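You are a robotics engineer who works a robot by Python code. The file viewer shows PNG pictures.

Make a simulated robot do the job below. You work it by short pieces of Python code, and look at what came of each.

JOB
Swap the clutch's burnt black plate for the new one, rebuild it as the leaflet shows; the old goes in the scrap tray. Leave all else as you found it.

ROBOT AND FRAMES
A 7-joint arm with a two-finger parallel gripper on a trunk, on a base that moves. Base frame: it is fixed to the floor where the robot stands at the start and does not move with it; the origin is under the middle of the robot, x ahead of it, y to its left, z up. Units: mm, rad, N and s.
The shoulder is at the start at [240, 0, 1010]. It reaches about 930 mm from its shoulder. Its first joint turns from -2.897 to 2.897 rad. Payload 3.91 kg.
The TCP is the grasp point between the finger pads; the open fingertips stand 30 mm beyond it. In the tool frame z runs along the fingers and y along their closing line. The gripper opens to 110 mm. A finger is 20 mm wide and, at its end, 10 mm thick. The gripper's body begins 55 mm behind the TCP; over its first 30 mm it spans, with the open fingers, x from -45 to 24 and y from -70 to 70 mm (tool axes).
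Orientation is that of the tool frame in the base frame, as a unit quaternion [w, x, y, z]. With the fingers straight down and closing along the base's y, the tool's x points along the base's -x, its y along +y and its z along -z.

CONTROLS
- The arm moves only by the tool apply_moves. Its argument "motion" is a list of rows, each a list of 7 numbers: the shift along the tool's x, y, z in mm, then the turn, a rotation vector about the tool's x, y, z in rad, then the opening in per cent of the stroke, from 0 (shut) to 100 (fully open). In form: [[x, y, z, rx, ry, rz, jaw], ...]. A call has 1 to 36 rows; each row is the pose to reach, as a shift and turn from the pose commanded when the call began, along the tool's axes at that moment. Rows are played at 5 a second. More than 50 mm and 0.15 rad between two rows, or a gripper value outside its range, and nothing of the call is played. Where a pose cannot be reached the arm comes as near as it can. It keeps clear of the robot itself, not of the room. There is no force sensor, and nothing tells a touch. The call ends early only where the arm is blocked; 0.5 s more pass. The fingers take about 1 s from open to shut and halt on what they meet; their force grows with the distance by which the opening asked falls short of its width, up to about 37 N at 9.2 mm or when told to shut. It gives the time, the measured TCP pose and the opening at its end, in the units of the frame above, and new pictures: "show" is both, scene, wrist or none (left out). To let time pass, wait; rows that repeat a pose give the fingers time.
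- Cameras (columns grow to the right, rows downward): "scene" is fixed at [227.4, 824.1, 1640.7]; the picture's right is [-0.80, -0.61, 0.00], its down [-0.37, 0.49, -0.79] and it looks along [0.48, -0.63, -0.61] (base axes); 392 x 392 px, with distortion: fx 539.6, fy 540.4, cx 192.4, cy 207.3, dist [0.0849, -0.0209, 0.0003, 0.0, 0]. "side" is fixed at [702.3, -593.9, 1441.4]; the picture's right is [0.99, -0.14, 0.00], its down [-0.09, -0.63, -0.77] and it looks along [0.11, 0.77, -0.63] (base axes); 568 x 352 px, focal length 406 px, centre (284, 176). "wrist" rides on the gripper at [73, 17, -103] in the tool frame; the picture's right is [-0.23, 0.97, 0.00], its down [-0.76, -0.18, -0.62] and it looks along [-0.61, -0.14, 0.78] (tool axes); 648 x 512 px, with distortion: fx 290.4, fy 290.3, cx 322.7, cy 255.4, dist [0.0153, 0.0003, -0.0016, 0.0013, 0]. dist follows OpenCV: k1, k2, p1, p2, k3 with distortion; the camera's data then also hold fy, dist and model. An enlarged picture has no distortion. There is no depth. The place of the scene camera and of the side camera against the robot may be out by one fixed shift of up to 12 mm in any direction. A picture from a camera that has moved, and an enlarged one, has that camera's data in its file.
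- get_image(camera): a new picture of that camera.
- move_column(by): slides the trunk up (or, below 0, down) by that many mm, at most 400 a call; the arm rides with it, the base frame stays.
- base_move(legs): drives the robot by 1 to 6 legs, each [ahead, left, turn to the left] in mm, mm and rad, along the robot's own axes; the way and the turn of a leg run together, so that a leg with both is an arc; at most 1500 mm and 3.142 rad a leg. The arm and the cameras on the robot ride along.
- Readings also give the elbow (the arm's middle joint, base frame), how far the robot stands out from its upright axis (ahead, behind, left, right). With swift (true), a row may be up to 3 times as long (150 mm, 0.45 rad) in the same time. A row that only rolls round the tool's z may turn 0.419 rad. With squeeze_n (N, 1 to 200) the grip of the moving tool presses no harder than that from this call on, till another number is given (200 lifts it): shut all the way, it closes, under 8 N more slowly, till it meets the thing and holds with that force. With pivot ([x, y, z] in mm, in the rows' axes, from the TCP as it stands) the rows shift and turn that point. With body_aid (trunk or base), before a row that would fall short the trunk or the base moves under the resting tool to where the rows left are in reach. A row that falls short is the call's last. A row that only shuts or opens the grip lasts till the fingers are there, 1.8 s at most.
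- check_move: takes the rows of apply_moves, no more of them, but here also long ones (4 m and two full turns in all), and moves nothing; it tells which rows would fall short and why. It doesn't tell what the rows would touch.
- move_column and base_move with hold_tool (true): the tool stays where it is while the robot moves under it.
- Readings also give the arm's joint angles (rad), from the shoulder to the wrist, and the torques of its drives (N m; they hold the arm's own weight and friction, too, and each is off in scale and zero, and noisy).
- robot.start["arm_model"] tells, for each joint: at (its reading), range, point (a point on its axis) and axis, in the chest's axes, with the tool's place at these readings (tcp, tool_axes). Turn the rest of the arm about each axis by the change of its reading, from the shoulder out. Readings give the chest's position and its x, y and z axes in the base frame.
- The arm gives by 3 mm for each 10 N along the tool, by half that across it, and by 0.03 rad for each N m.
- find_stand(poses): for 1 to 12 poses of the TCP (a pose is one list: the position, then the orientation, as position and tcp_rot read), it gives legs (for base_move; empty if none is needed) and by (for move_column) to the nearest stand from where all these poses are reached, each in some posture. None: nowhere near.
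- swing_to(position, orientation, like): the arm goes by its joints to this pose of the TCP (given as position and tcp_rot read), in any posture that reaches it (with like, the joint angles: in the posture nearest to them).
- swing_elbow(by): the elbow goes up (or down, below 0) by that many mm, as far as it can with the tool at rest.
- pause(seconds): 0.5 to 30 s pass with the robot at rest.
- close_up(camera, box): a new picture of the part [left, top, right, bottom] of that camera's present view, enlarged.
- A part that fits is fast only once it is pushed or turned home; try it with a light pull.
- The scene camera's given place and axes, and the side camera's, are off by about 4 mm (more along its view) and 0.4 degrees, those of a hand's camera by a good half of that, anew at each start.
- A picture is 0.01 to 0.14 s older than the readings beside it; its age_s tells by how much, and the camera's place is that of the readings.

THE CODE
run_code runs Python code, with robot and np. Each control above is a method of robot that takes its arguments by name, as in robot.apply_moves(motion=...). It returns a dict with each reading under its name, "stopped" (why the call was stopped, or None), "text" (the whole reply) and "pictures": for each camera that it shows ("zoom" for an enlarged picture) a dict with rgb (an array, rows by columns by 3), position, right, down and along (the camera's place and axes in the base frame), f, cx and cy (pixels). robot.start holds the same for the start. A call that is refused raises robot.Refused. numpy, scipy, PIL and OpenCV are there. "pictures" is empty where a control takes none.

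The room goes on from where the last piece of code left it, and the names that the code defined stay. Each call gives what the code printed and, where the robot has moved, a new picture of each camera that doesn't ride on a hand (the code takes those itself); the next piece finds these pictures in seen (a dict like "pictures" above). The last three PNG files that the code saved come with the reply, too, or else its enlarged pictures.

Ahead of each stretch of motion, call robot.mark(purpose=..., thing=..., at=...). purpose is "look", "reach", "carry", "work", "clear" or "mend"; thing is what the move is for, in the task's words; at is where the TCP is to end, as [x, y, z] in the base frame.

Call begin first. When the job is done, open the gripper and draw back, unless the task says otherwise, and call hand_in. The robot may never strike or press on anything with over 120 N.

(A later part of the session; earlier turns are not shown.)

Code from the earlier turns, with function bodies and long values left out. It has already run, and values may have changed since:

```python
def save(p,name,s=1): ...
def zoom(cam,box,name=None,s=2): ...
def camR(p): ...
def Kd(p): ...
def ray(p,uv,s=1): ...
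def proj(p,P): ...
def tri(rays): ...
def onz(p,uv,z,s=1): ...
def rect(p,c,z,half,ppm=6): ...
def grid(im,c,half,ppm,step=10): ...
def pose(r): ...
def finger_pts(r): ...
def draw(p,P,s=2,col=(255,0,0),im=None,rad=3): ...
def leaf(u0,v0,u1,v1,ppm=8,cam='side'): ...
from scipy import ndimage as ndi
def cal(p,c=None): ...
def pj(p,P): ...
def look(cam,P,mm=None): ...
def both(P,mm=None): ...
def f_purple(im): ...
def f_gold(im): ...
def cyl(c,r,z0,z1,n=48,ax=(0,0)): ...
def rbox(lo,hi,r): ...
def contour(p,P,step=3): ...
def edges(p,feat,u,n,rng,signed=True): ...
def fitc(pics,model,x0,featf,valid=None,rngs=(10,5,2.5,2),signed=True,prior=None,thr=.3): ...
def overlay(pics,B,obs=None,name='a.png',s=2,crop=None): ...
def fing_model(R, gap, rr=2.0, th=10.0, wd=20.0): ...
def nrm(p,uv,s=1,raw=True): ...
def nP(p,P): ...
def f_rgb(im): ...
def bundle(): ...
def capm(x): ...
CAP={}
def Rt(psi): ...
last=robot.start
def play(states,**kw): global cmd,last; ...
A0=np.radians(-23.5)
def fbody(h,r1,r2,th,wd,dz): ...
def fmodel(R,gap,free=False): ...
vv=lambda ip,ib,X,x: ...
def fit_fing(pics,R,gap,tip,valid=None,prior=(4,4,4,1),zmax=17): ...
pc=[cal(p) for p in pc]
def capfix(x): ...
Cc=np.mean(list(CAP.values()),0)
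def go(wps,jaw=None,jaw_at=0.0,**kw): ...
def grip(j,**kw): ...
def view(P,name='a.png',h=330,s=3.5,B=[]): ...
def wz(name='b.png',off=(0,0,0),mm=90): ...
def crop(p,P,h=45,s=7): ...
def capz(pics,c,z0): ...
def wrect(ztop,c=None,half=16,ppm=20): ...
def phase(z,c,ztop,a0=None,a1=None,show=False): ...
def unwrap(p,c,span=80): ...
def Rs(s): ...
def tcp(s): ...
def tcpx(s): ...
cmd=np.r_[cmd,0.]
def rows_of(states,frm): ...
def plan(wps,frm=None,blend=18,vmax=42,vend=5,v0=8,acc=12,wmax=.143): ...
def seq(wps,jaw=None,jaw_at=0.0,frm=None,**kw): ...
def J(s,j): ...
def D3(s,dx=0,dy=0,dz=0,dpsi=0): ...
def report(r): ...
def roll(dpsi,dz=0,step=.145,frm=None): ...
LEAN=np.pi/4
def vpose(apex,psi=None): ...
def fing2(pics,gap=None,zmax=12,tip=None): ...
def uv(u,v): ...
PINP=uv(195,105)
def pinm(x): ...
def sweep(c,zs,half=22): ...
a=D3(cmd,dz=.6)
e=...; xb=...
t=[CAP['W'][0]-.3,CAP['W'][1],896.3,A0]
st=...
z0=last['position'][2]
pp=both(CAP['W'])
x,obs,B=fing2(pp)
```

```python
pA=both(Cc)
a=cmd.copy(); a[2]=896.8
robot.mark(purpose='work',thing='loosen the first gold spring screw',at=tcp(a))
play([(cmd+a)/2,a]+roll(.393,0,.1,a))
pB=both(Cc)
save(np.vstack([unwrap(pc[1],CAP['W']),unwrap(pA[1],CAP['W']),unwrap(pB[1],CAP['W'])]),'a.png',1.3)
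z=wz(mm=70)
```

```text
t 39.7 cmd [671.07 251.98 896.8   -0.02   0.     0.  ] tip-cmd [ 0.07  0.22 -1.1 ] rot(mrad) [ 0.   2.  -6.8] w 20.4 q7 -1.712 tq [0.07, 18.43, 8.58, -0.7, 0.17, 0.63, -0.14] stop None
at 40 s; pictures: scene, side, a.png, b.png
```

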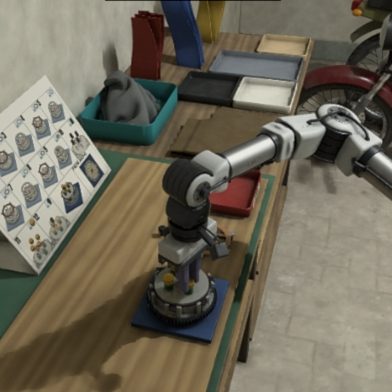

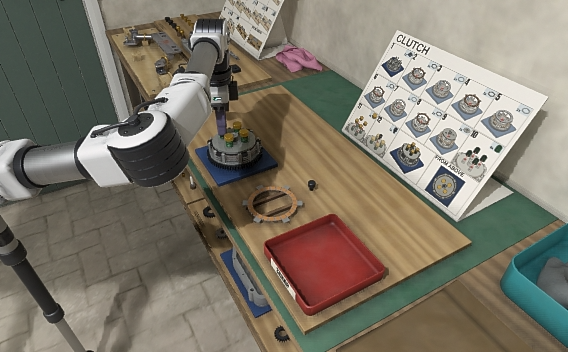

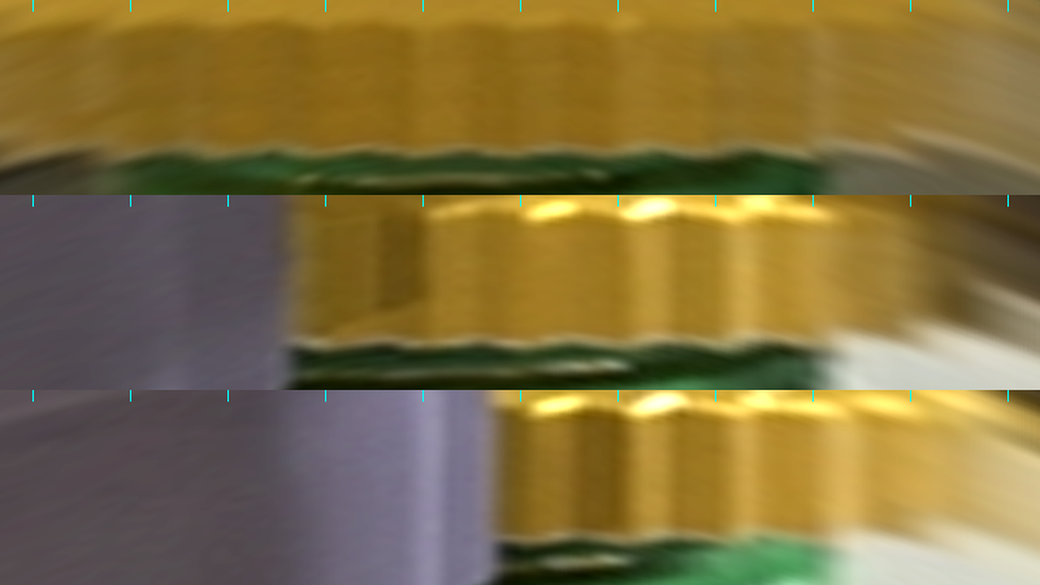

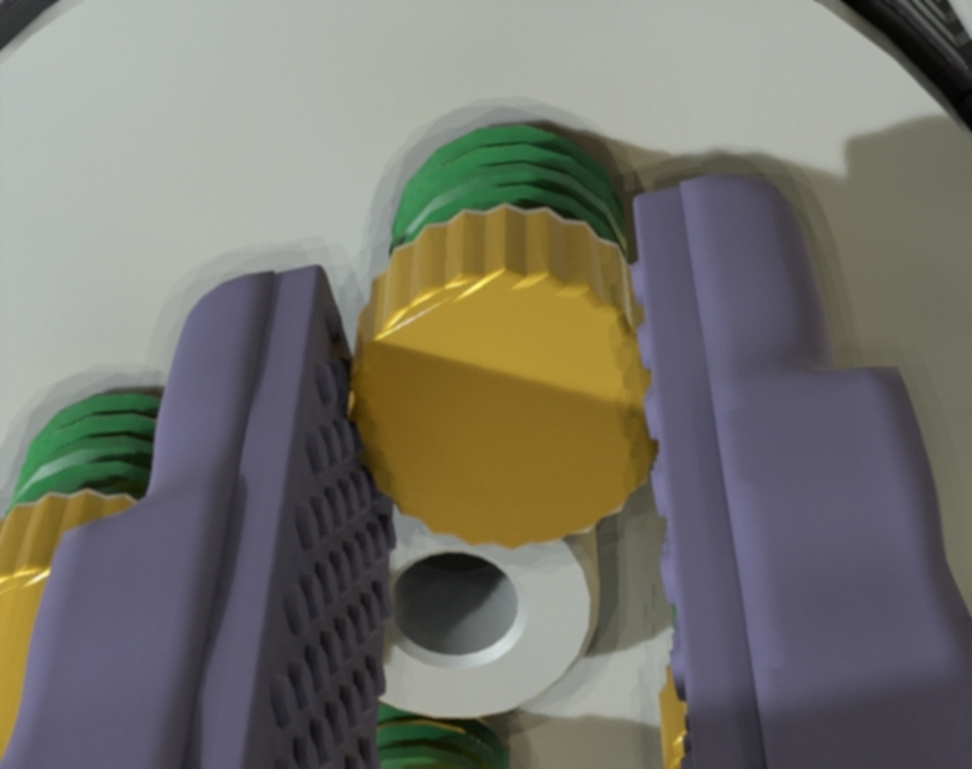

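```python
print('N now',capz(pB,CAP['N'],906.2)[0],'was',CAP['N'])
a=J(cmd,30); t=[CAP['W'][0]-.4,CAP['W'][1]+.2,879,A0]
robot.mark(purpose='reach',thing='first gold spring screw, with the middle of the pads',at=tcp(t))
st=[a]+seq([[*t[:2],892,A0],t],frm=a,vend=3,blend=3)
play(st+[J(st[-1],0)])
z0=last['position'][2]
robot.mark(purpose='work',thing='pull the first gold spring screw out',at=tcp(D3(cmd,dz=12)))
for d in (7,2.5,2.5):
    play([D3(cmd,dz=d/2),D3(cmd,dz=d)]); print(last['position'][2]-z0)
    if last['position'][2]-z0>1.8: break
pp=both(CAP['W']); x,obs,B=fing2(pp,tip=np.r_[cmd[:2],879.5+last['position'][2]-z0])
overlay(pp,capfix(CAP['W']),None,'a.png',3,(CAP['W'],330))
z=wz(off=(0,0,10),mm=70)
```

```text
N now [708.09 266.46 906.38] was [708.19 266.41 906.17]
t 42.5 cmd [670.97 252.18 879.    -0.41   0.     0.  ] tip-cmd [-0.44 -0.02  0.2 ] rot(mrad) [-1.6  2.4  1.2] w 20.4 q7 -1.326 tq [0.1, 17.47, 7.21, -1.51, 0.0, 0.12, 0.07] stop None
t 43.1 cmd [670.97 252.18 886.    -0.41   0.     0.  ] tip-cmd [-0.45 -0.08 -6.8 ] rot(mrad) [-3.5  2.8  1.2] w 20.4 q7 -1.326 tq [-0.11, 23.04, 14.09, -4.06, -0.22, 0.22, -0.03] stop None
0.0
t 43.6 cmd [670.97 252.18 888.5   -0.41   0.     0.  ] tip-cmd [-0.47 -0.06 -9.2 ] rot(mrad) [-2.7  6.7  3.2] w 20.4 q7 -1.328 tq [0.24, 24.89, 16.19, -4.99, -0.46, -0.01, 0.08] stop None
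0.09999999999990905
t 44.3 cmd [670.97 252.18 891.    -0.41   0.     0.  ] tip-cmd [ 0.1   0.19 -8.9 ] rot(mrad) [-1.1  4.3  3.2] w 20.4 q7 -1.33 tq [0.25, 24.89, 15.44, -3.58, -0.02, 0.28, 0.15] stop None
2.8999999999999773
fingers [670.9  252.22 883.44   0.73] off [-0.07  0.05 -7.56] e 0.23
at 44 s; pictures: scene, side, a.png, b.png
```

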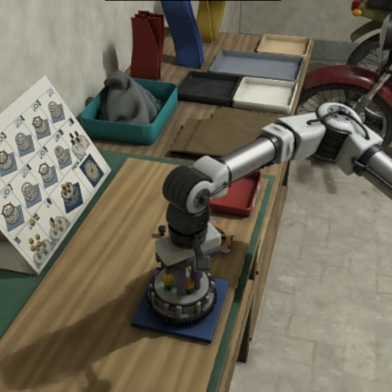

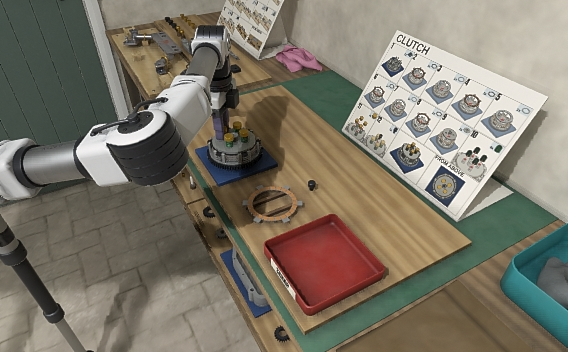

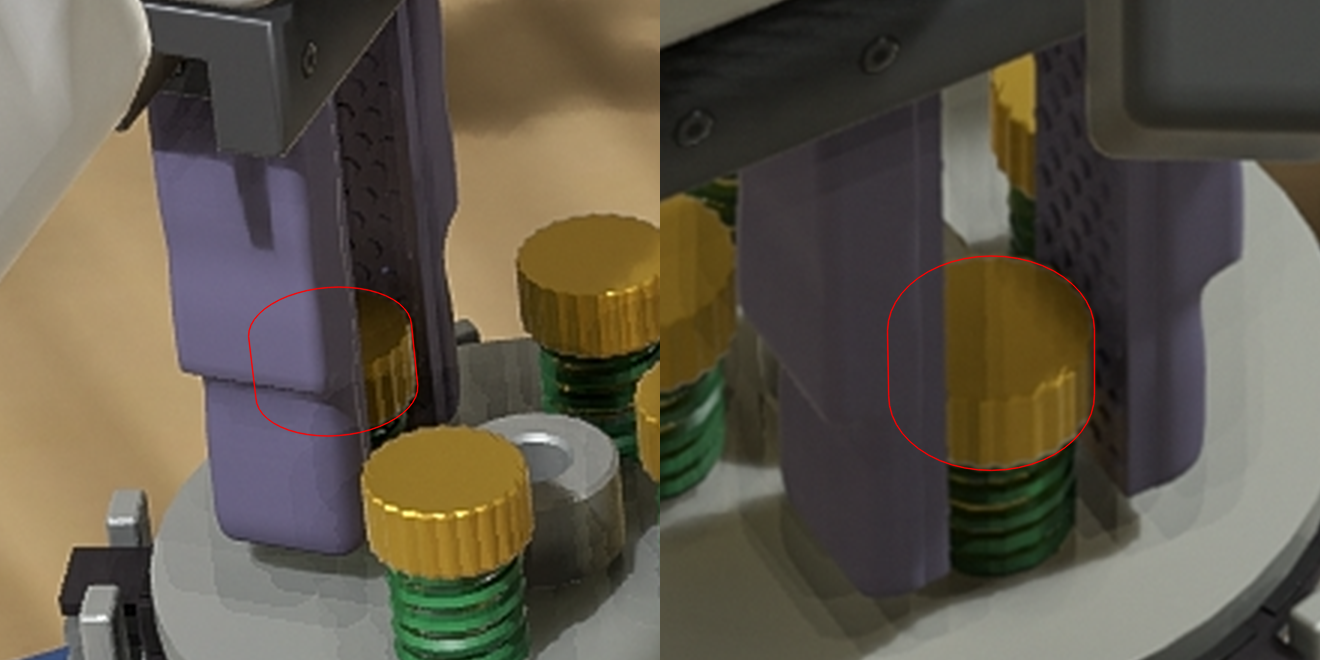

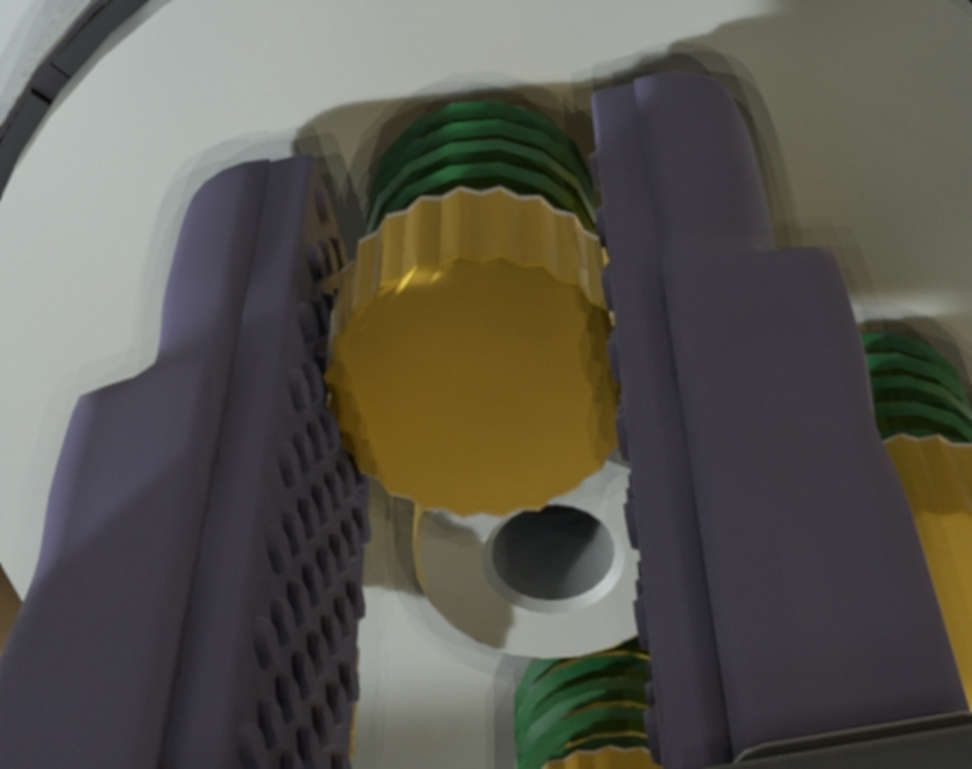

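```python
def ridge(p,c=None):
    c=CAP['W'] if c is None else c
    A=np.radians(np.arange(147,183,.25)); Z=c[2]+np.arange(-7,-3,.25)
    P=np.stack([c[0]+10.8*np.cos(A)[None]+0*Z[:,None],c[1]+10.8*np.sin(A)[None]+0*Z[:,None],Z[:,None]+0*A[None]],-1)
    u=pj(p,P.reshape(-1,3)); g=ndi.map_coordinates(p['rgb'].astype(float).mean(2),[u[:,1],u[:,0]],order=3).reshape(len(Z),-1).mean(0)
    M=np.stack([np.cos(24*A),np.sin(24*A),A*0+1,A-A.mean(),(A-A.mean())**2],1); k=np.linalg.lstsq(M,g,rcond=None)[0]
    return np.degrees(np.arctan2(k[1],k[0]))/24
a=cmd.copy(); a[2]=882.6
robot.mark(purpose='work',thing='loosen the first gold spring screw',at=tcp(a))
p=look('scene',Cc); ims=[unwrap(p,CAP['W'])[:,300:]]; print(ridge(p)); ws=[]
for k in range(4):
    play(([(cmd+a)/2,a,D3(a,dpsi=.08)] if k==0 else [D3(cmd,dpsi=.08)]))
    p=look('scene',Cc); ims.append(unwrap(p,CAP['W'])[:,300:]); print(ridge(p))
    z=look('wrist',CAP['W'],50); ws.append(rect(z,CAP['W'],906.2,17,10))
save(np.vstack(ims),'a.png',1.3); save(np.hstack(ws),'b.png')
```

```text
5.332201400154844
t 45.3 cmd [670.97 252.18 882.6   -0.33   0.     0.  ] tip-cmd [ 0.33  0.12 -0.3 ] rot(mrad) [  0.    0.  -13.6] w 20.0 q7 -1.396 tq [-0.14, 17.14, 8.02, -1.27, -0.12, -0.12, -0.28] stop None
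5.3615387720551615
t 45.9 cmd [670.97 252.18 882.6   -0.25   0.     0.  ] tip-cmd [ 0.27  0.13 -0.3 ] rot(mrad) [  0.2   2.  -16.7] w 20.1 q7 -1.47 tq [-1.0, 17.15, 7.66, -1.03, -0.01, 0.12, -0.29] stop None
5.843814788292406
t 46.6 cmd [670.97 252.18 882.6   -0.17   0.     0.  ] tip-cmd [ 0.27  0.13 -0.3 ] rot(mrad) [ 0.2  2.  -6.1] w 20.3 q7 -1.559 tq [-0.68, 16.64, 7.28, -1.19, -0.02, 0.09, -0.31] stop None
6.387545390217594
t 47.1 cmd [670.97 252.18 882.6   -0.09   0.     0.  ] tip-cmd [ 0.33  0.18 -0.3 ] rot(mrad) [ 2.  -0.1 -9.9] w 20.5 q7 -1.63 tq [0.21, 15.93, 6.54, -0.02, 0.43, 0.42, -0.2] stop None
6.263489015637688
at 47 s; pictures: scene, side, a.png, b.png
```

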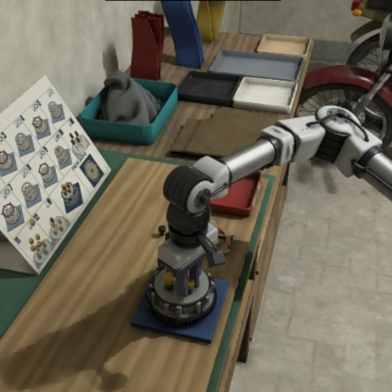

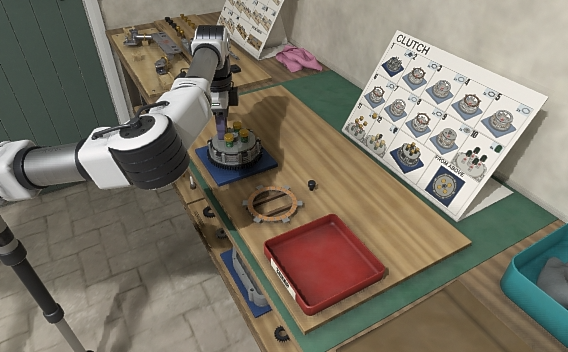

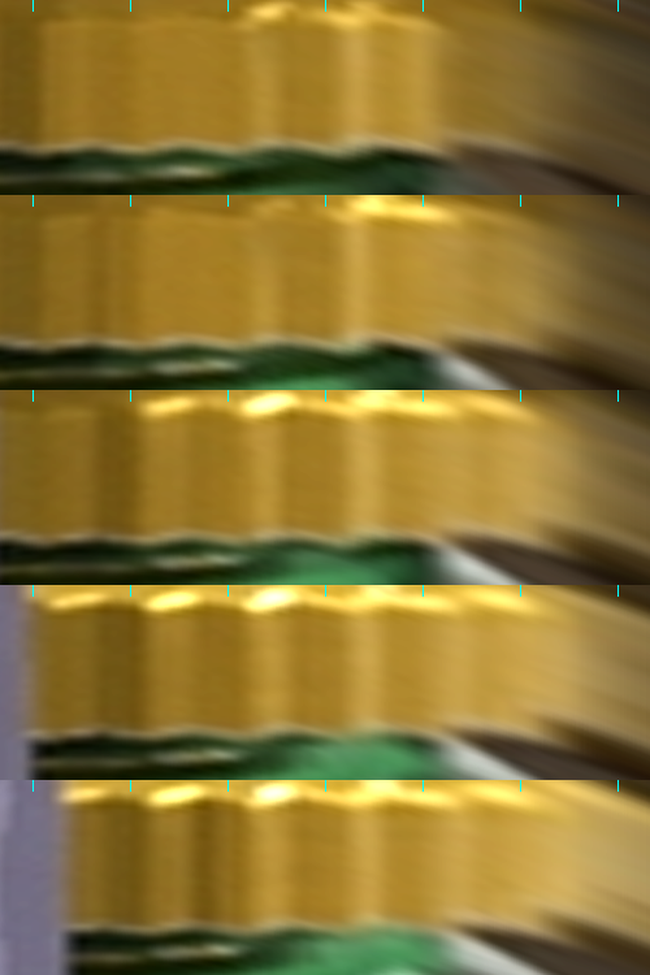

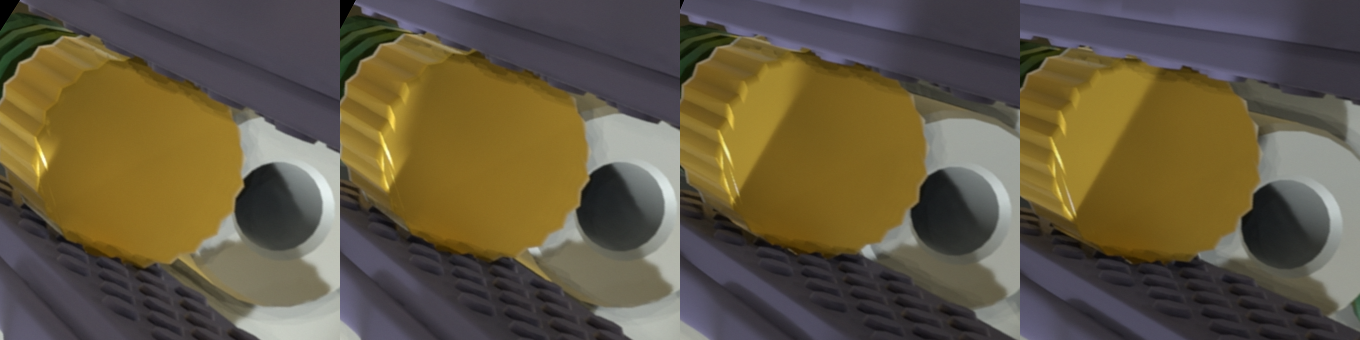

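```python
p1=look('scene',Cc); z1=look('wrist',CAP['W'],50); s1=both(CAP['W'])
print(capz(s1,CAP['W'],906.3)[0],capz(s1,CAP['N'],906.3)[0])
r=robot.pause(seconds=4); last=r; report(r)
p2=look('scene',Cc); z2=look('wrist',CAP['W'],50)
print(ridge(p1),ridge(p2))
d=np.abs(z1['rgb'].astype(float)-z2['rgb']).mean(2)
save(np.hstack([z2['rgb'],np.clip(d*6,0,255).astype('u1')[...,None].repeat(3,2)]),'a.png')
```

```text
[671.26 252.17 906.35] [708.16 266.32 906.13]
t 51.1 cmd [670.97 252.18 882.6   -0.09   0.     0.  ] tip-cmd [ 0.39  0.08 -0.3 ] rot(mrad) [ 1.9 -2.1 -5.9] w 20.3 q7 -1.634 tq [-0.37, 16.5, 6.31, -0.34, 0.46, 0.43, -0.14] stop None
6.333474191586736 6.453221099886817
at 51 s; pictures: scene, side, a.png
```

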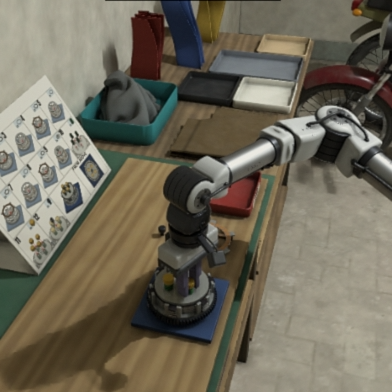

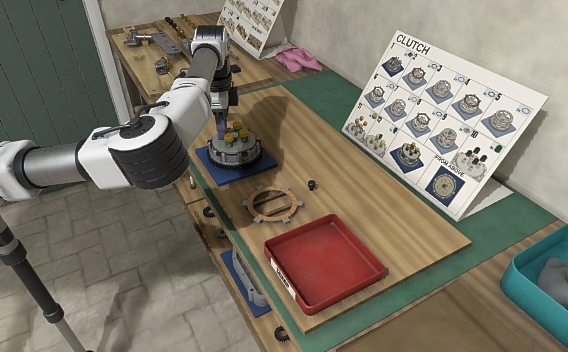

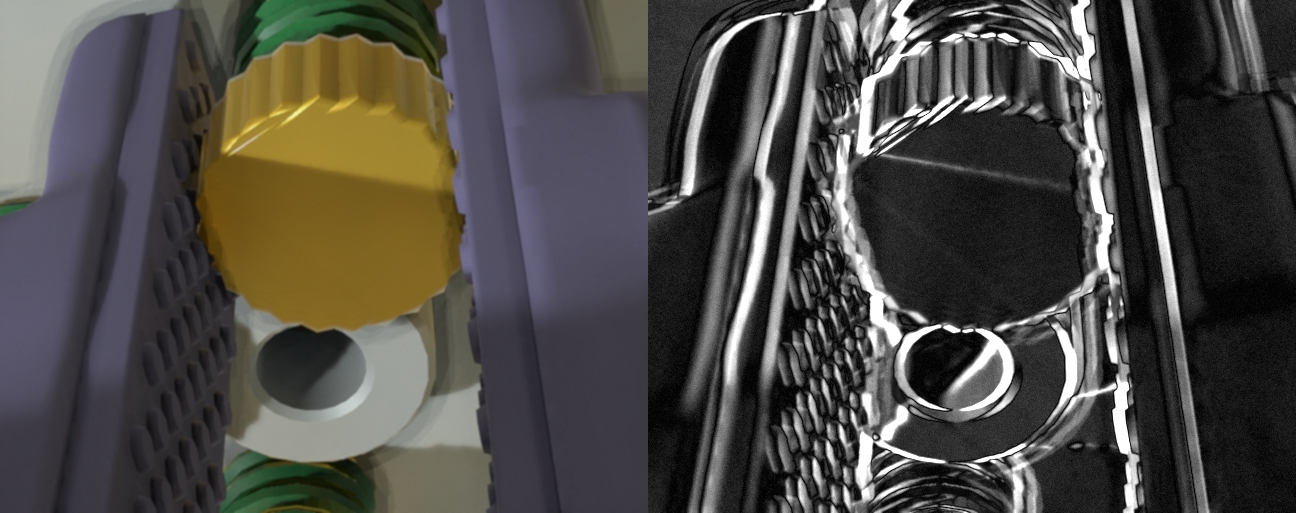

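```python
a=J(cmd,28); t=[CAP['W'][0]-.4,CAP['W'][1]+.2,893.5,A0]
robot.mark(purpose='work',thing='loosen the first gold spring screw',at=tcp(t))
st=[a]+seq([t],frm=a,vend=3)
play(st+[J(st[-1],0)])
def wphase():
    z=look('wrist',CAP['W'],50); return z,rect(z,CAP['W'],906.2,17,10)
p=look('scene',Cc); ims=[unwrap(p,CAP['W'])]; print(ridge(p)); ws=[wphase()[1]]
for k in range(2):
    play(roll(.2,0,.0125))
    p=look('scene',Cc); ims.append(unwrap(p,CAP['W'])); print(ridge(p)); ws.append(wphase()[1])
save(np.vstack(ims),'a.png',1.3); save(np.hstack(ws),'b.png')
```

```text
t 53.7 cmd [670.97 252.18 893.5   -0.41   0.     0.  ] tip-cmd [-0.41 -0.19  0.2 ] rot(mrad) [-0.4 -2.  -0.7] w 20.1 q7 -1.33 tq [0.43, 17.74, 7.32, -1.27, -0.02, 0.07, 0.07] stop None
6.770421956457194
t 57.1 cmd [670.97 252.18 893.5   -0.21   0.     0.  ] tip-cmd [-0.28 -0.24  0.2 ] rot(mrad) [  1.4  -6.2 -16.2] w 20.2 q7 -1.51 tq [0.11, 16.48, 7.36, -0.21, 0.3, 0.51, -0.37] stop None
-6.748806439160213
t 60.6 cmd [670.97 252.18 893.5   -0.01   0.     0.  ] tip-cmd [-0.63 -0.34  0.2 ] rot(mrad) [-2.   2.  -9.8] w 20.3 q7 -1.714 tq [-0.86, 16.9, 7.46, -1.44, -0.04, 0.09, -0.2] stop None
-3.5450792971328884
at 61 s; pictures: scene, side, a.png, b.png
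```

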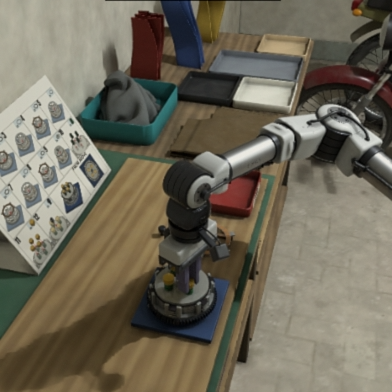

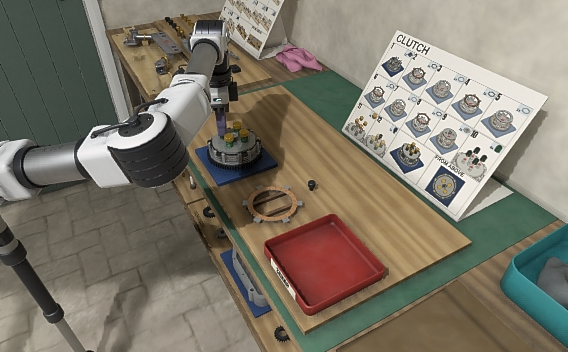

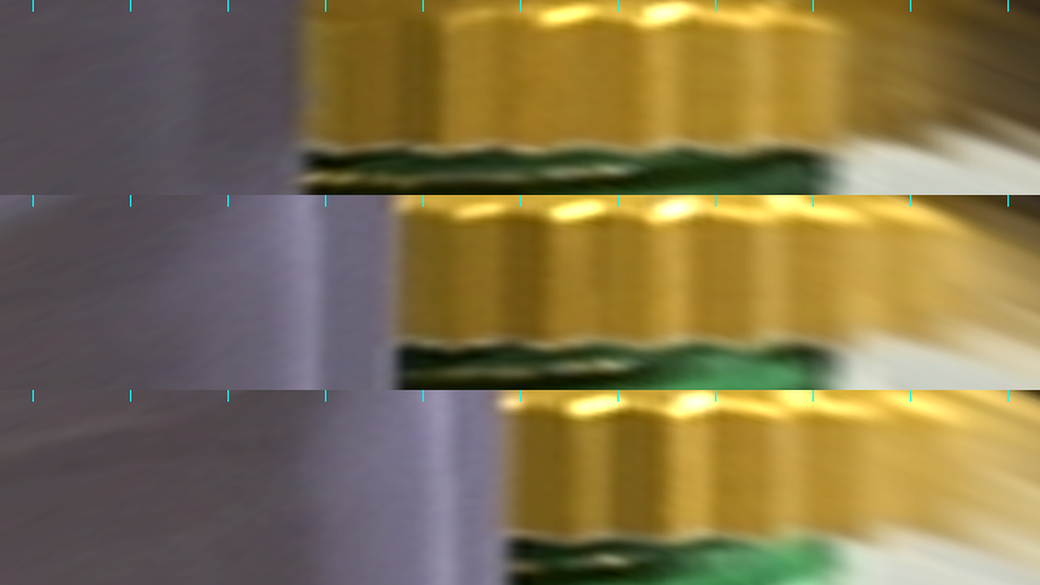

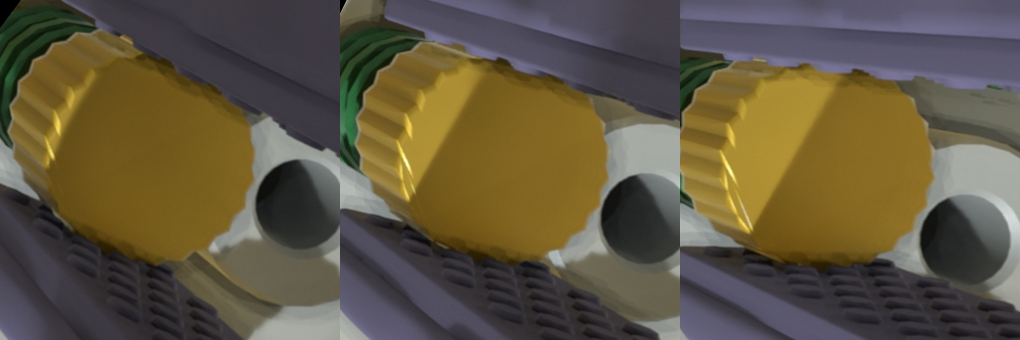

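```python
WBOX=[int(v) for v in (322-54,185-43,322+54,185+42)]
def wcap():
    z=dict(zoom('wrist',WBOX)); return z['rgb']
ws=[wcap()]
for k in range(3):
    play(roll(.2,0,.0125)); ws.append(wcap())
save(np.vstack([np.hstack(ws[:2]),np.hstack(ws[2:])]),'a.png')
s1=both(CAP['W']); print(capz(s1,CAP['W'],906.5)[0])
```

```text
t 64.1 cmd [670.97 252.18 893.5    0.19   0.     0.  ] tip-cmd [-0.75 -0.41  0.2 ] rot(mrad) [ 2.4 -3.8 -5.6] w 20.0 q7 -1.915 tq [1.11, 17.68, 7.49, -2.2, -0.33, 0.52, -0.08] stop None
t 67.5 cmd [670.97 252.18 893.5    0.39   0.     0.  ] tip-cmd [-0.61 -0.37  0.2 ] rot(mrad) [  0.4  -2.  -11.5] w 19.9 q7 -2.105 tq [-0.87, 17.09, 7.75, -0.91, -0.03, 0.09, -0.32] stop None
t 70.9 cmd [670.97 252.18 893.5    0.59   0.     0.  ] tip-cmd [-0.67 -0.48  0.2 ] rot(mrad) [ 0.   0.  -9.6] w 19.9 q7 -2.306 tq [-0.62, 16.93, 7.8, -1.02, -0.07, 0.05, -0.17] stop None
[671.7  251.68 906.53]
at 71 s; pictures: scene, side, a.png
```

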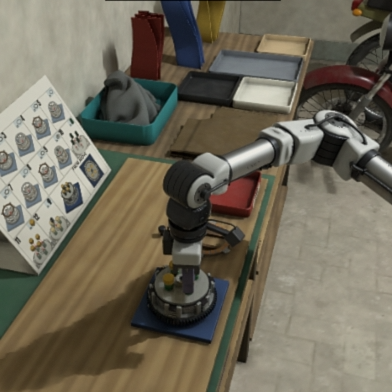

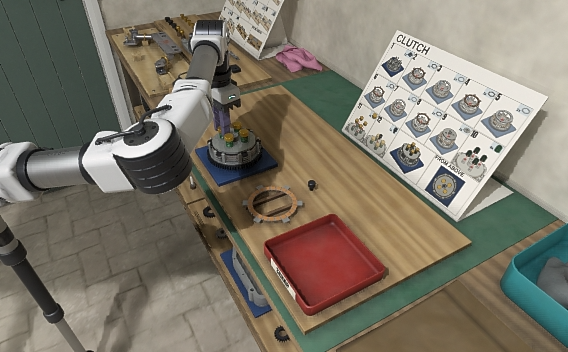

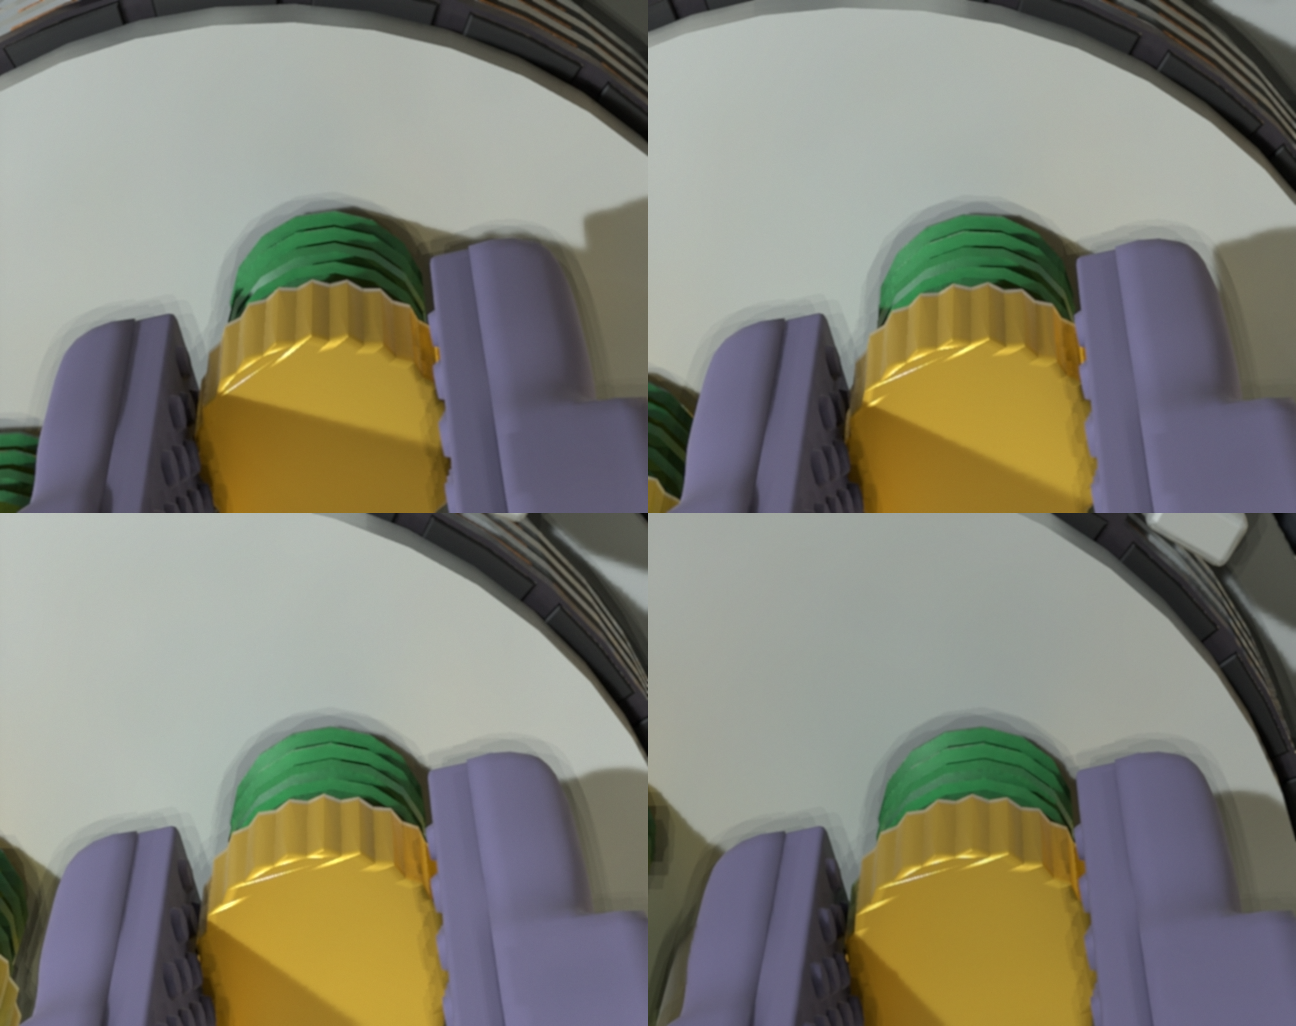

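```python
ws=ws[-1:]
for d in (.12,.39):
    play(roll(d,0,.04)); ws.append(wcap())
save(np.hstack([w_[150:450,130:530] for w_ in ws]),'a.png',1.2)
s1=both(CAP['W']); print(capz(s1,CAP['W'],906.5)[0]); overlay(s1,capfix(CAP['W']),None,'b.png',4,(CAP['W'],250))
print(last['text'])
```

```text
t 71.7 cmd [670.97 252.18 893.5    0.71   0.     0.  ] tip-cmd [-0.67 -0.48  0.2 ] rot(mrad) [ 0.   0.  -5.6] w 19.9 q7 -2.426 tq [0.01, 16.98, 8.16, -0.76, 0.03, -0.06, -0.1] stop None
t 74.1 cmd [670.97 252.18 893.5    1.1    0.     0.  ] tip-cmd [-0.54 -0.73  0.3 ] rot(mrad) [-1.7 -1.  -3.2] w 19.9 q7 -2.817 tq [0.41, 17.82, 8.4, -0.27, 0.3, 0.45, -0.11] stop None
[671.24 252.01 906.22]
time_s: 74.1
position: [670.4, 251.5, 923.8]
tcp_rot: [0.0, -0.521, 0.853, -0.001]
gripper_width: 19.9
joint angles: [0.367, 1.724, -1.396, 1.763, -1.386, 1.709, -2.817]
joint torques: [0.41, 17.82, 8.4, -0.27, 0.3, 0.45, -0.11]
elbow: [583.3, -94.1, 1073.0]
joints allow a turn about the tool's z of: [5.934, -0.175]
trunk travel left (down, up): [-525.0, 157.0]
robot x, y, heading: [0.9, -3.3, -0.006]
stands out: [731.0, 340.0, 340.0, 340.0]
chest position: [140.5, 0.6, 1011.3]
chest axes: [[1.0, 0.0001, -0.0004], [-0.0001, 1.0, -0.0002], [0.0004, 0.0002, 1.0]]
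at 74 s; pictures: scene, side, a.png, b.png
```

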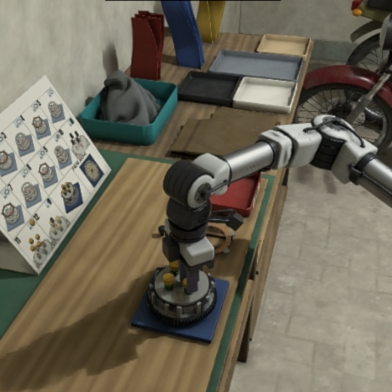

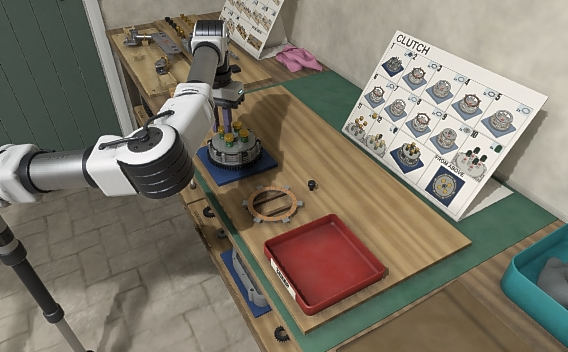

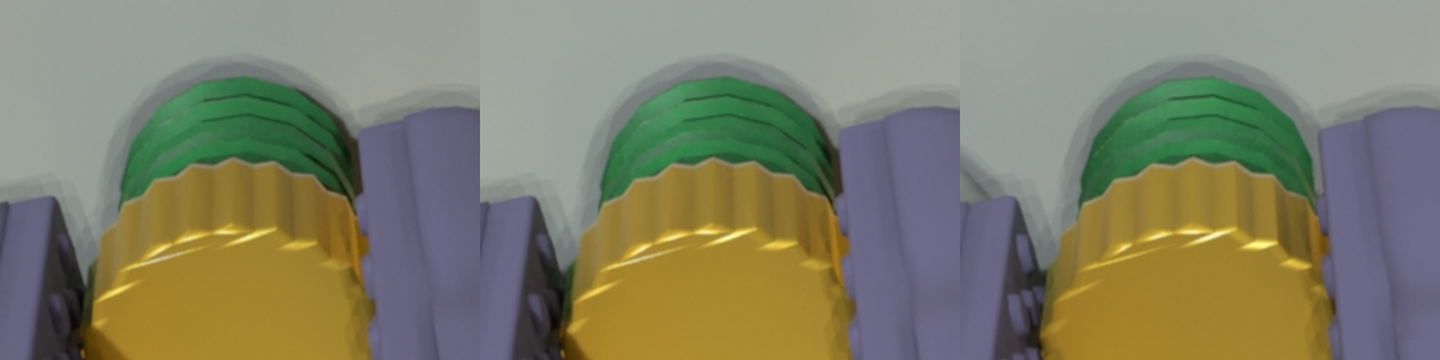

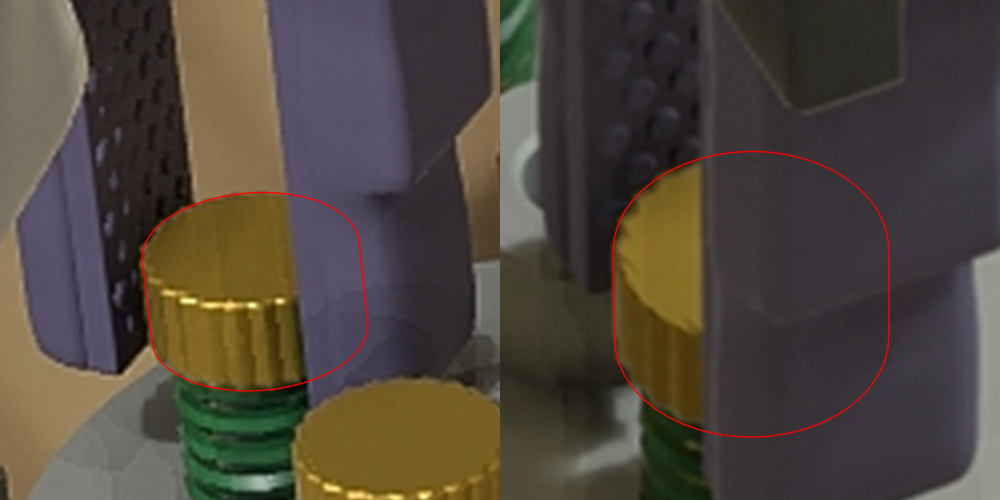

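```python
z0=last['position'][2]
play([D3(cmd,dz=1.5),D3(cmd,dz=3.5)]); print(last['position'][2]-z0)
s1=both(CAP['W']); overlay(s1,capfix(CAP['W']),None,'b.png',4,(CAP['W'],250))
```

```text
t 74.6 cmd [670.97 252.18 897.     1.1    0.     0.  ] tip-cmd [-0.57 -0.58 -3.2 ] rot(mrad) [ 0.   0.  -1.5] w 19.9 q7 -2.819 tq [-0.86, 20.84, 10.91, 0.01, 0.73, 0.12, 0.05] stop None
0.0
at 75 s; pictures: scene, side, b.png
```

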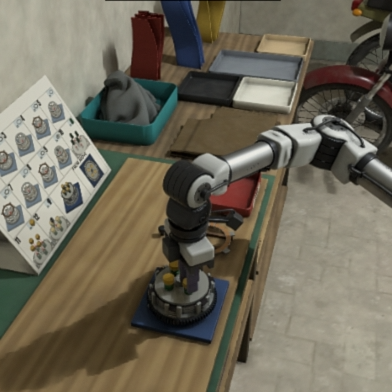

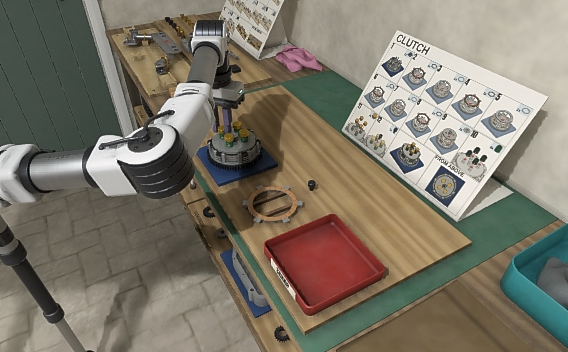

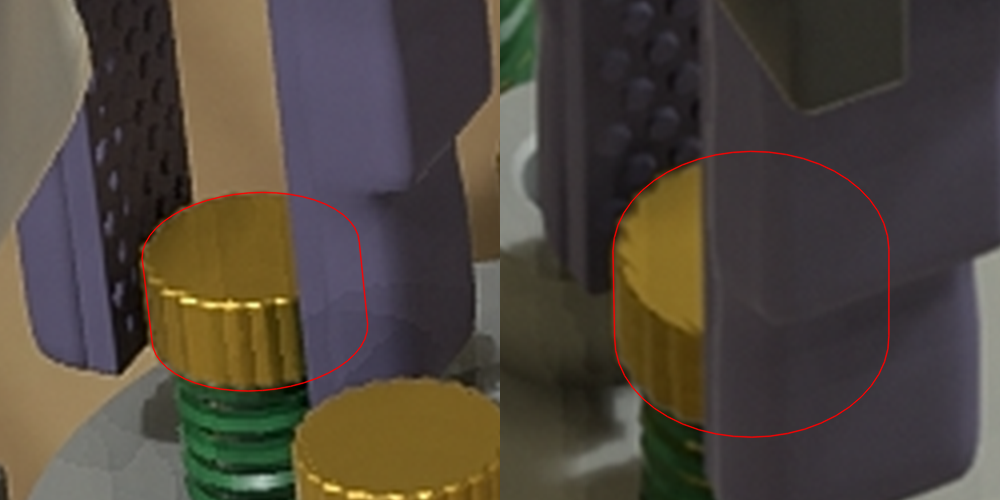

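```python
def spin(dpsi,frm=None,step=.4):
    "pure roll with a soft start and end"
    frm=cmd if frm is None else frm; a=abs(dpsi)
    if a<=step: return [D3(frm,dpsi=dpsi)]
    n=int(np.ceil(a/step))+1; w=np.ones(n); w[0]=w[-1]=.5; c=np.cumsum(w)/w.sum()
    return [D3(frm,dpsi=dpsi*k) for k in c]
a=D3(cmd,dz=-3.5); b=J(a,27)
robot.mark(purpose='work',thing='unscrew the first gold spring screw',at=tcp(a))
st=[a,b]+spin(-5.6,b); play(st+[J(st[-1],0)])
w0=wcap(); z0=last['position'][2]
a=D3(cmd,dz=1.5)
play([a]+spin(2.8,a,.3)); print(last['position'][2]-z0); w1=wcap()
s1=both(CAP['W']); print(capz(s1,CAP['W'],906.2+last['position'][2]-z0)[0]); overlay(s1,capfix(CAP['W']),None,'b.png',4,(CAP['W'],250))
save(np.hstack([w_[150:450,130:530] for w_ in (w0,w1)]),'a.png',1.2)
```

```text
t 79.5 cmd [670.97 252.18 893.5   -4.5    0.     0.  ] tip-cmd [-0.38  0.05  0.1 ] rot(mrad) [-2.5 -3.1 -4. ] w 20.3 q7 2.724 tq [-0.06, 16.96, 7.4, -2.23, 0.05, 0.14, 0.05] stop None
t 82.8 cmd [670.97 252.18 895.    -1.7    0.     0.  ] tip-cmd [-0.45 -0.59 -0.9 ] rot(mrad) [3.  2.6 3.4] w 20.3 q7 -0.021 tq [-0.26, 19.91, 9.64, -1.55, -0.04, -0.03, 0.09] stop None
0.5
[671.41 251.89 906.67]
at 83 s; pictures: scene, side, b.png, a.png
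```

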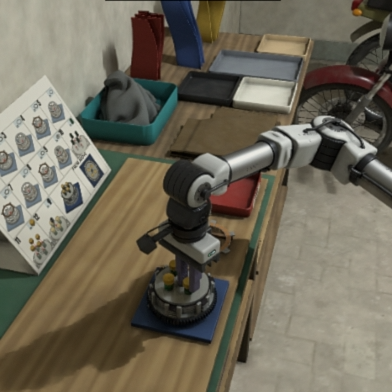

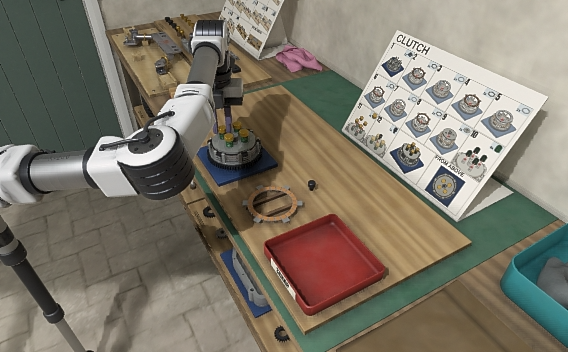

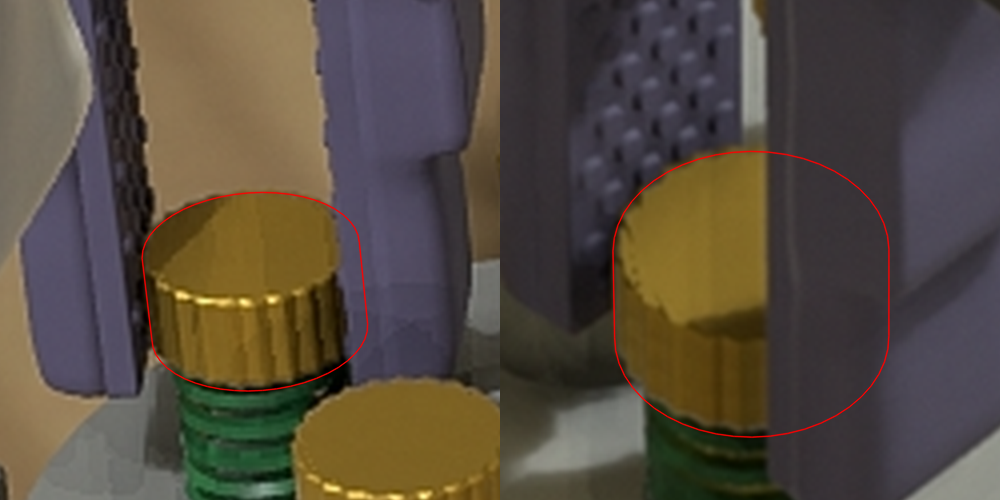

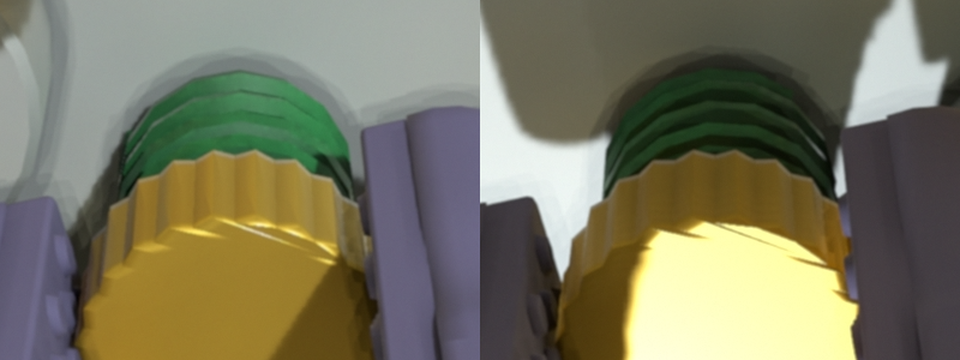

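```python
turns=0.96+2.8
def capnow(k,zg):
    s1=both(CAP[k]); x,obs,e=capz(s1,CAP[k],zg); return x,s1
zc=906.67
def half(k,dpsi,dz):
    global turns,zc
    z0=last['position'][2]; a=D3(cmd,dz=dz)
    play([a]+spin(dpsi,a,.4)); turns+=dpsi; d=last['position'][2]-z0
    x,s1=capnow(k,zc+d); print('turns %.2f'%(turns/6.283),'rise by reading',round(d,2),'cap',x,'rise',round(x[2]-zc,2)); d=x[2]-zc; zc=x[2]
    return d,s1
d,s1=half('W',2.8,.6)
if d<.85:
    a=D3(cmd,dz=-1.5); b=J(a,27); st=[b]+spin(-5.6,b); play(st+[J(st[-1],0)])
    d,s1=half('W',2.8,2.0)
    if d<.85: d,s1=half('W',2.8,.5)
overlay(s1,capfix(CAP['W']),None,'b.png',4,(CAP['W'],250))
```

```text
t 85.0 cmd [670.97 252.18 895.6    1.1    0.     0.  ] tip-cmd [-0.87  1.52 -1.7 ] rot(mrad) [0.  0.  1.2] w 20.3 q7 -2.81 tq [0.18, 20.23, 10.27, -0.79, 0.11, 0.63, 0.06] stop None
turns 1.04 rise by reading -0.2 cap [671.15 251.91 907.12] rise 0.45
t 89.2 cmd [670.97 252.18 894.1   -4.5    0.     0.  ] tip-cmd [-0.06  0.79  2.4 ] rot(mrad) [ 2.2 -6.9 -2.5] w 20.2 q7 2.726 tq [-0.47, 16.78, 7.25, -1.14, 0.34, 0.26, 0.04] stop None
t 91.4 cmd [670.97 252.18 896.1   -1.7    0.     0.  ] tip-cmd [-0.16  0.99  0.9 ] rot(mrad) [ 5.6 -0.4  2. ] w 20.2 q7 -0.019 tq [-0.12, 18.88, 9.13, -0.06, 0.39, 0.55, 0.04] stop None
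turns 1.49 rise by reading 0.5 cap [671.41 251.84 907.54] rise 0.43
t 93.6 cmd [670.97 252.18 896.6    1.1    0.     0.  ] tip-cmd [-0.57 -0.74  0.3 ] rot(mrad) [-2.1  3.4  1.2] w 20.2 q7 -2.819 tq [-0.66, 17.87, 8.85, -1.23, -0.13, -0.06, 0.02] stop None
turns 1.94 rise by reading -0.1 cap [671.18 251.97 908.02] rise 0.47
at 94 s; pictures: scene, side, b.png
```

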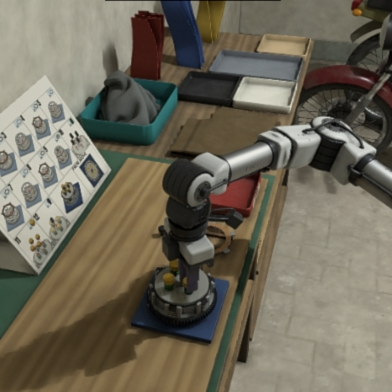

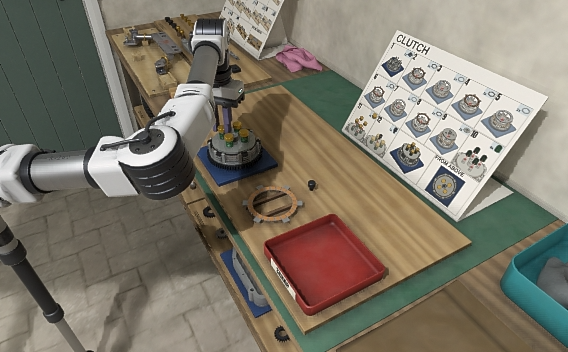

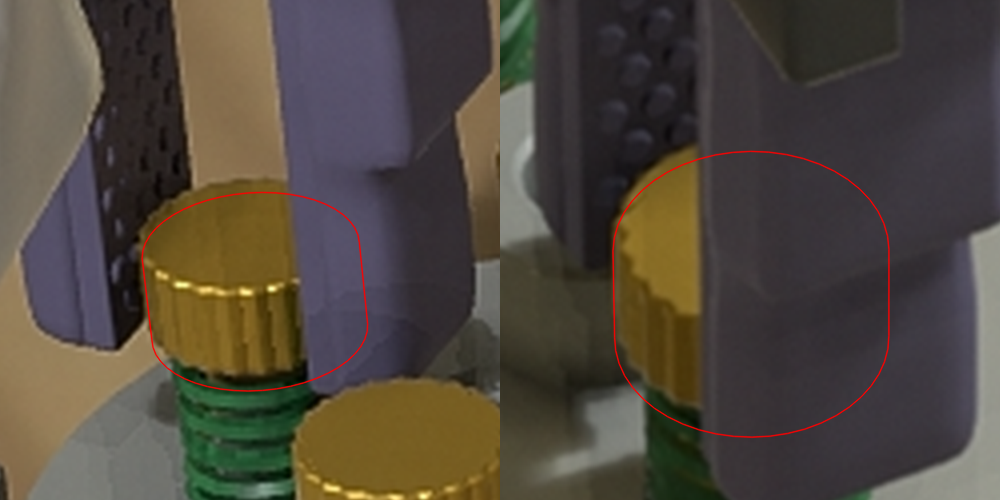

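```python
play([D3(cmd,dz=2)]); x,s1=capnow('W',zc+.7); print(x); d=x[2]-zc; zc=x[2]
if d<.7:
    a=D3(cmd,dz=-3); b=J(a,27); st=[b]+spin(-5.6,b); play(st+[J(st[-1],0)])
    d,s1=half('W',1.4,3.2)
    for k in range(3):
        if d<.7: d,s1=half('W',1.4,.25)
overlay(s1,capfix(CAP['W']),None,'b.png',4,(CAP['W'],250))
```

```text
t 93.9 cmd [670.97 252.18 898.6    1.1    0.     0.  ] tip-cmd [-0.57 -0.74 -1.7 ] rot(mrad) [-2.1  3.4  1.2] w 20.2 q7 -2.819 tq [-0.04, 20.44, 10.94, -1.19, -0.09, -0.1, 0.1] stop None
[671.18 251.93 908.04]
t 98.7 cmd [670.97 252.18 895.6   -4.5    0.     0.  ] tip-cmd [-0.43 -0.63  1.6 ] rot(mrad) [ 1.6 -1.3 -4. ] w 20.3 q7 2.73 tq [-0.49, 15.56, 6.35, -2.31, -0.13, -0.04, 0.06] stop None
t 100.3 cmd [670.97 252.18 898.8   -3.1    0.     0.  ] tip-cmd [ 0.67  0.22 -2.9 ] rot(mrad) [-0.   2.   2.6] w 20.3 q7 1.361 tq [0.12, 19.28, 9.74, -2.63, -0.36, -0.24, 0.06] stop None
turns 2.16 rise by reading -1.3 cap [671.13 252.31 908.66] rise 0.62
t 101.9 cmd [670.97 252.18 899.05  -1.7    0.     0.  ] tip-cmd [ 0.71  0.23 -2.95] rot(mrad) [-3.  -2.6  0.5] w 20.4 q7 -0.017 tq [-0.39, 19.28, 10.12, -1.97, -0.34, -0.25, 0.08] stop None
turns 2.38 rise by reading 0.2 cap [671.37 251.85 908.45] rise -0.21
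t 103.4 cmd [670.97 252.18 899.3   -0.3    0.     0.  ] tip-cmd [ 0.69  0.21 -2.9 ] rot(mrad) [-0.3 -2.   1.1] w 20.4 q7 -1.421 tq [-0.39, 19.08, 9.76, -1.45, -0.16, -0.26, 0.01] stop None
turns 2.60 rise by reading 0.3 cap [671.28 251.94 908.82] rise 0.37
t 105.0 cmd [670.97 252.18 899.55   1.1    0.     0.  ] tip-cmd [ 0.03 -0.12 -1.55] rot(mrad) [ 2.1 -3.4  1.2] w 20.3 q7 -2.817 tq [-0.4, 19.6, 9.33, -1.59, -0.21, 0.07, 0.08] stop None
turns 2.83 rise by reading 1.6 cap [671.24 251.95 908.99] rise 0.17
at 105 s; pictures: scene, side, b.png
```

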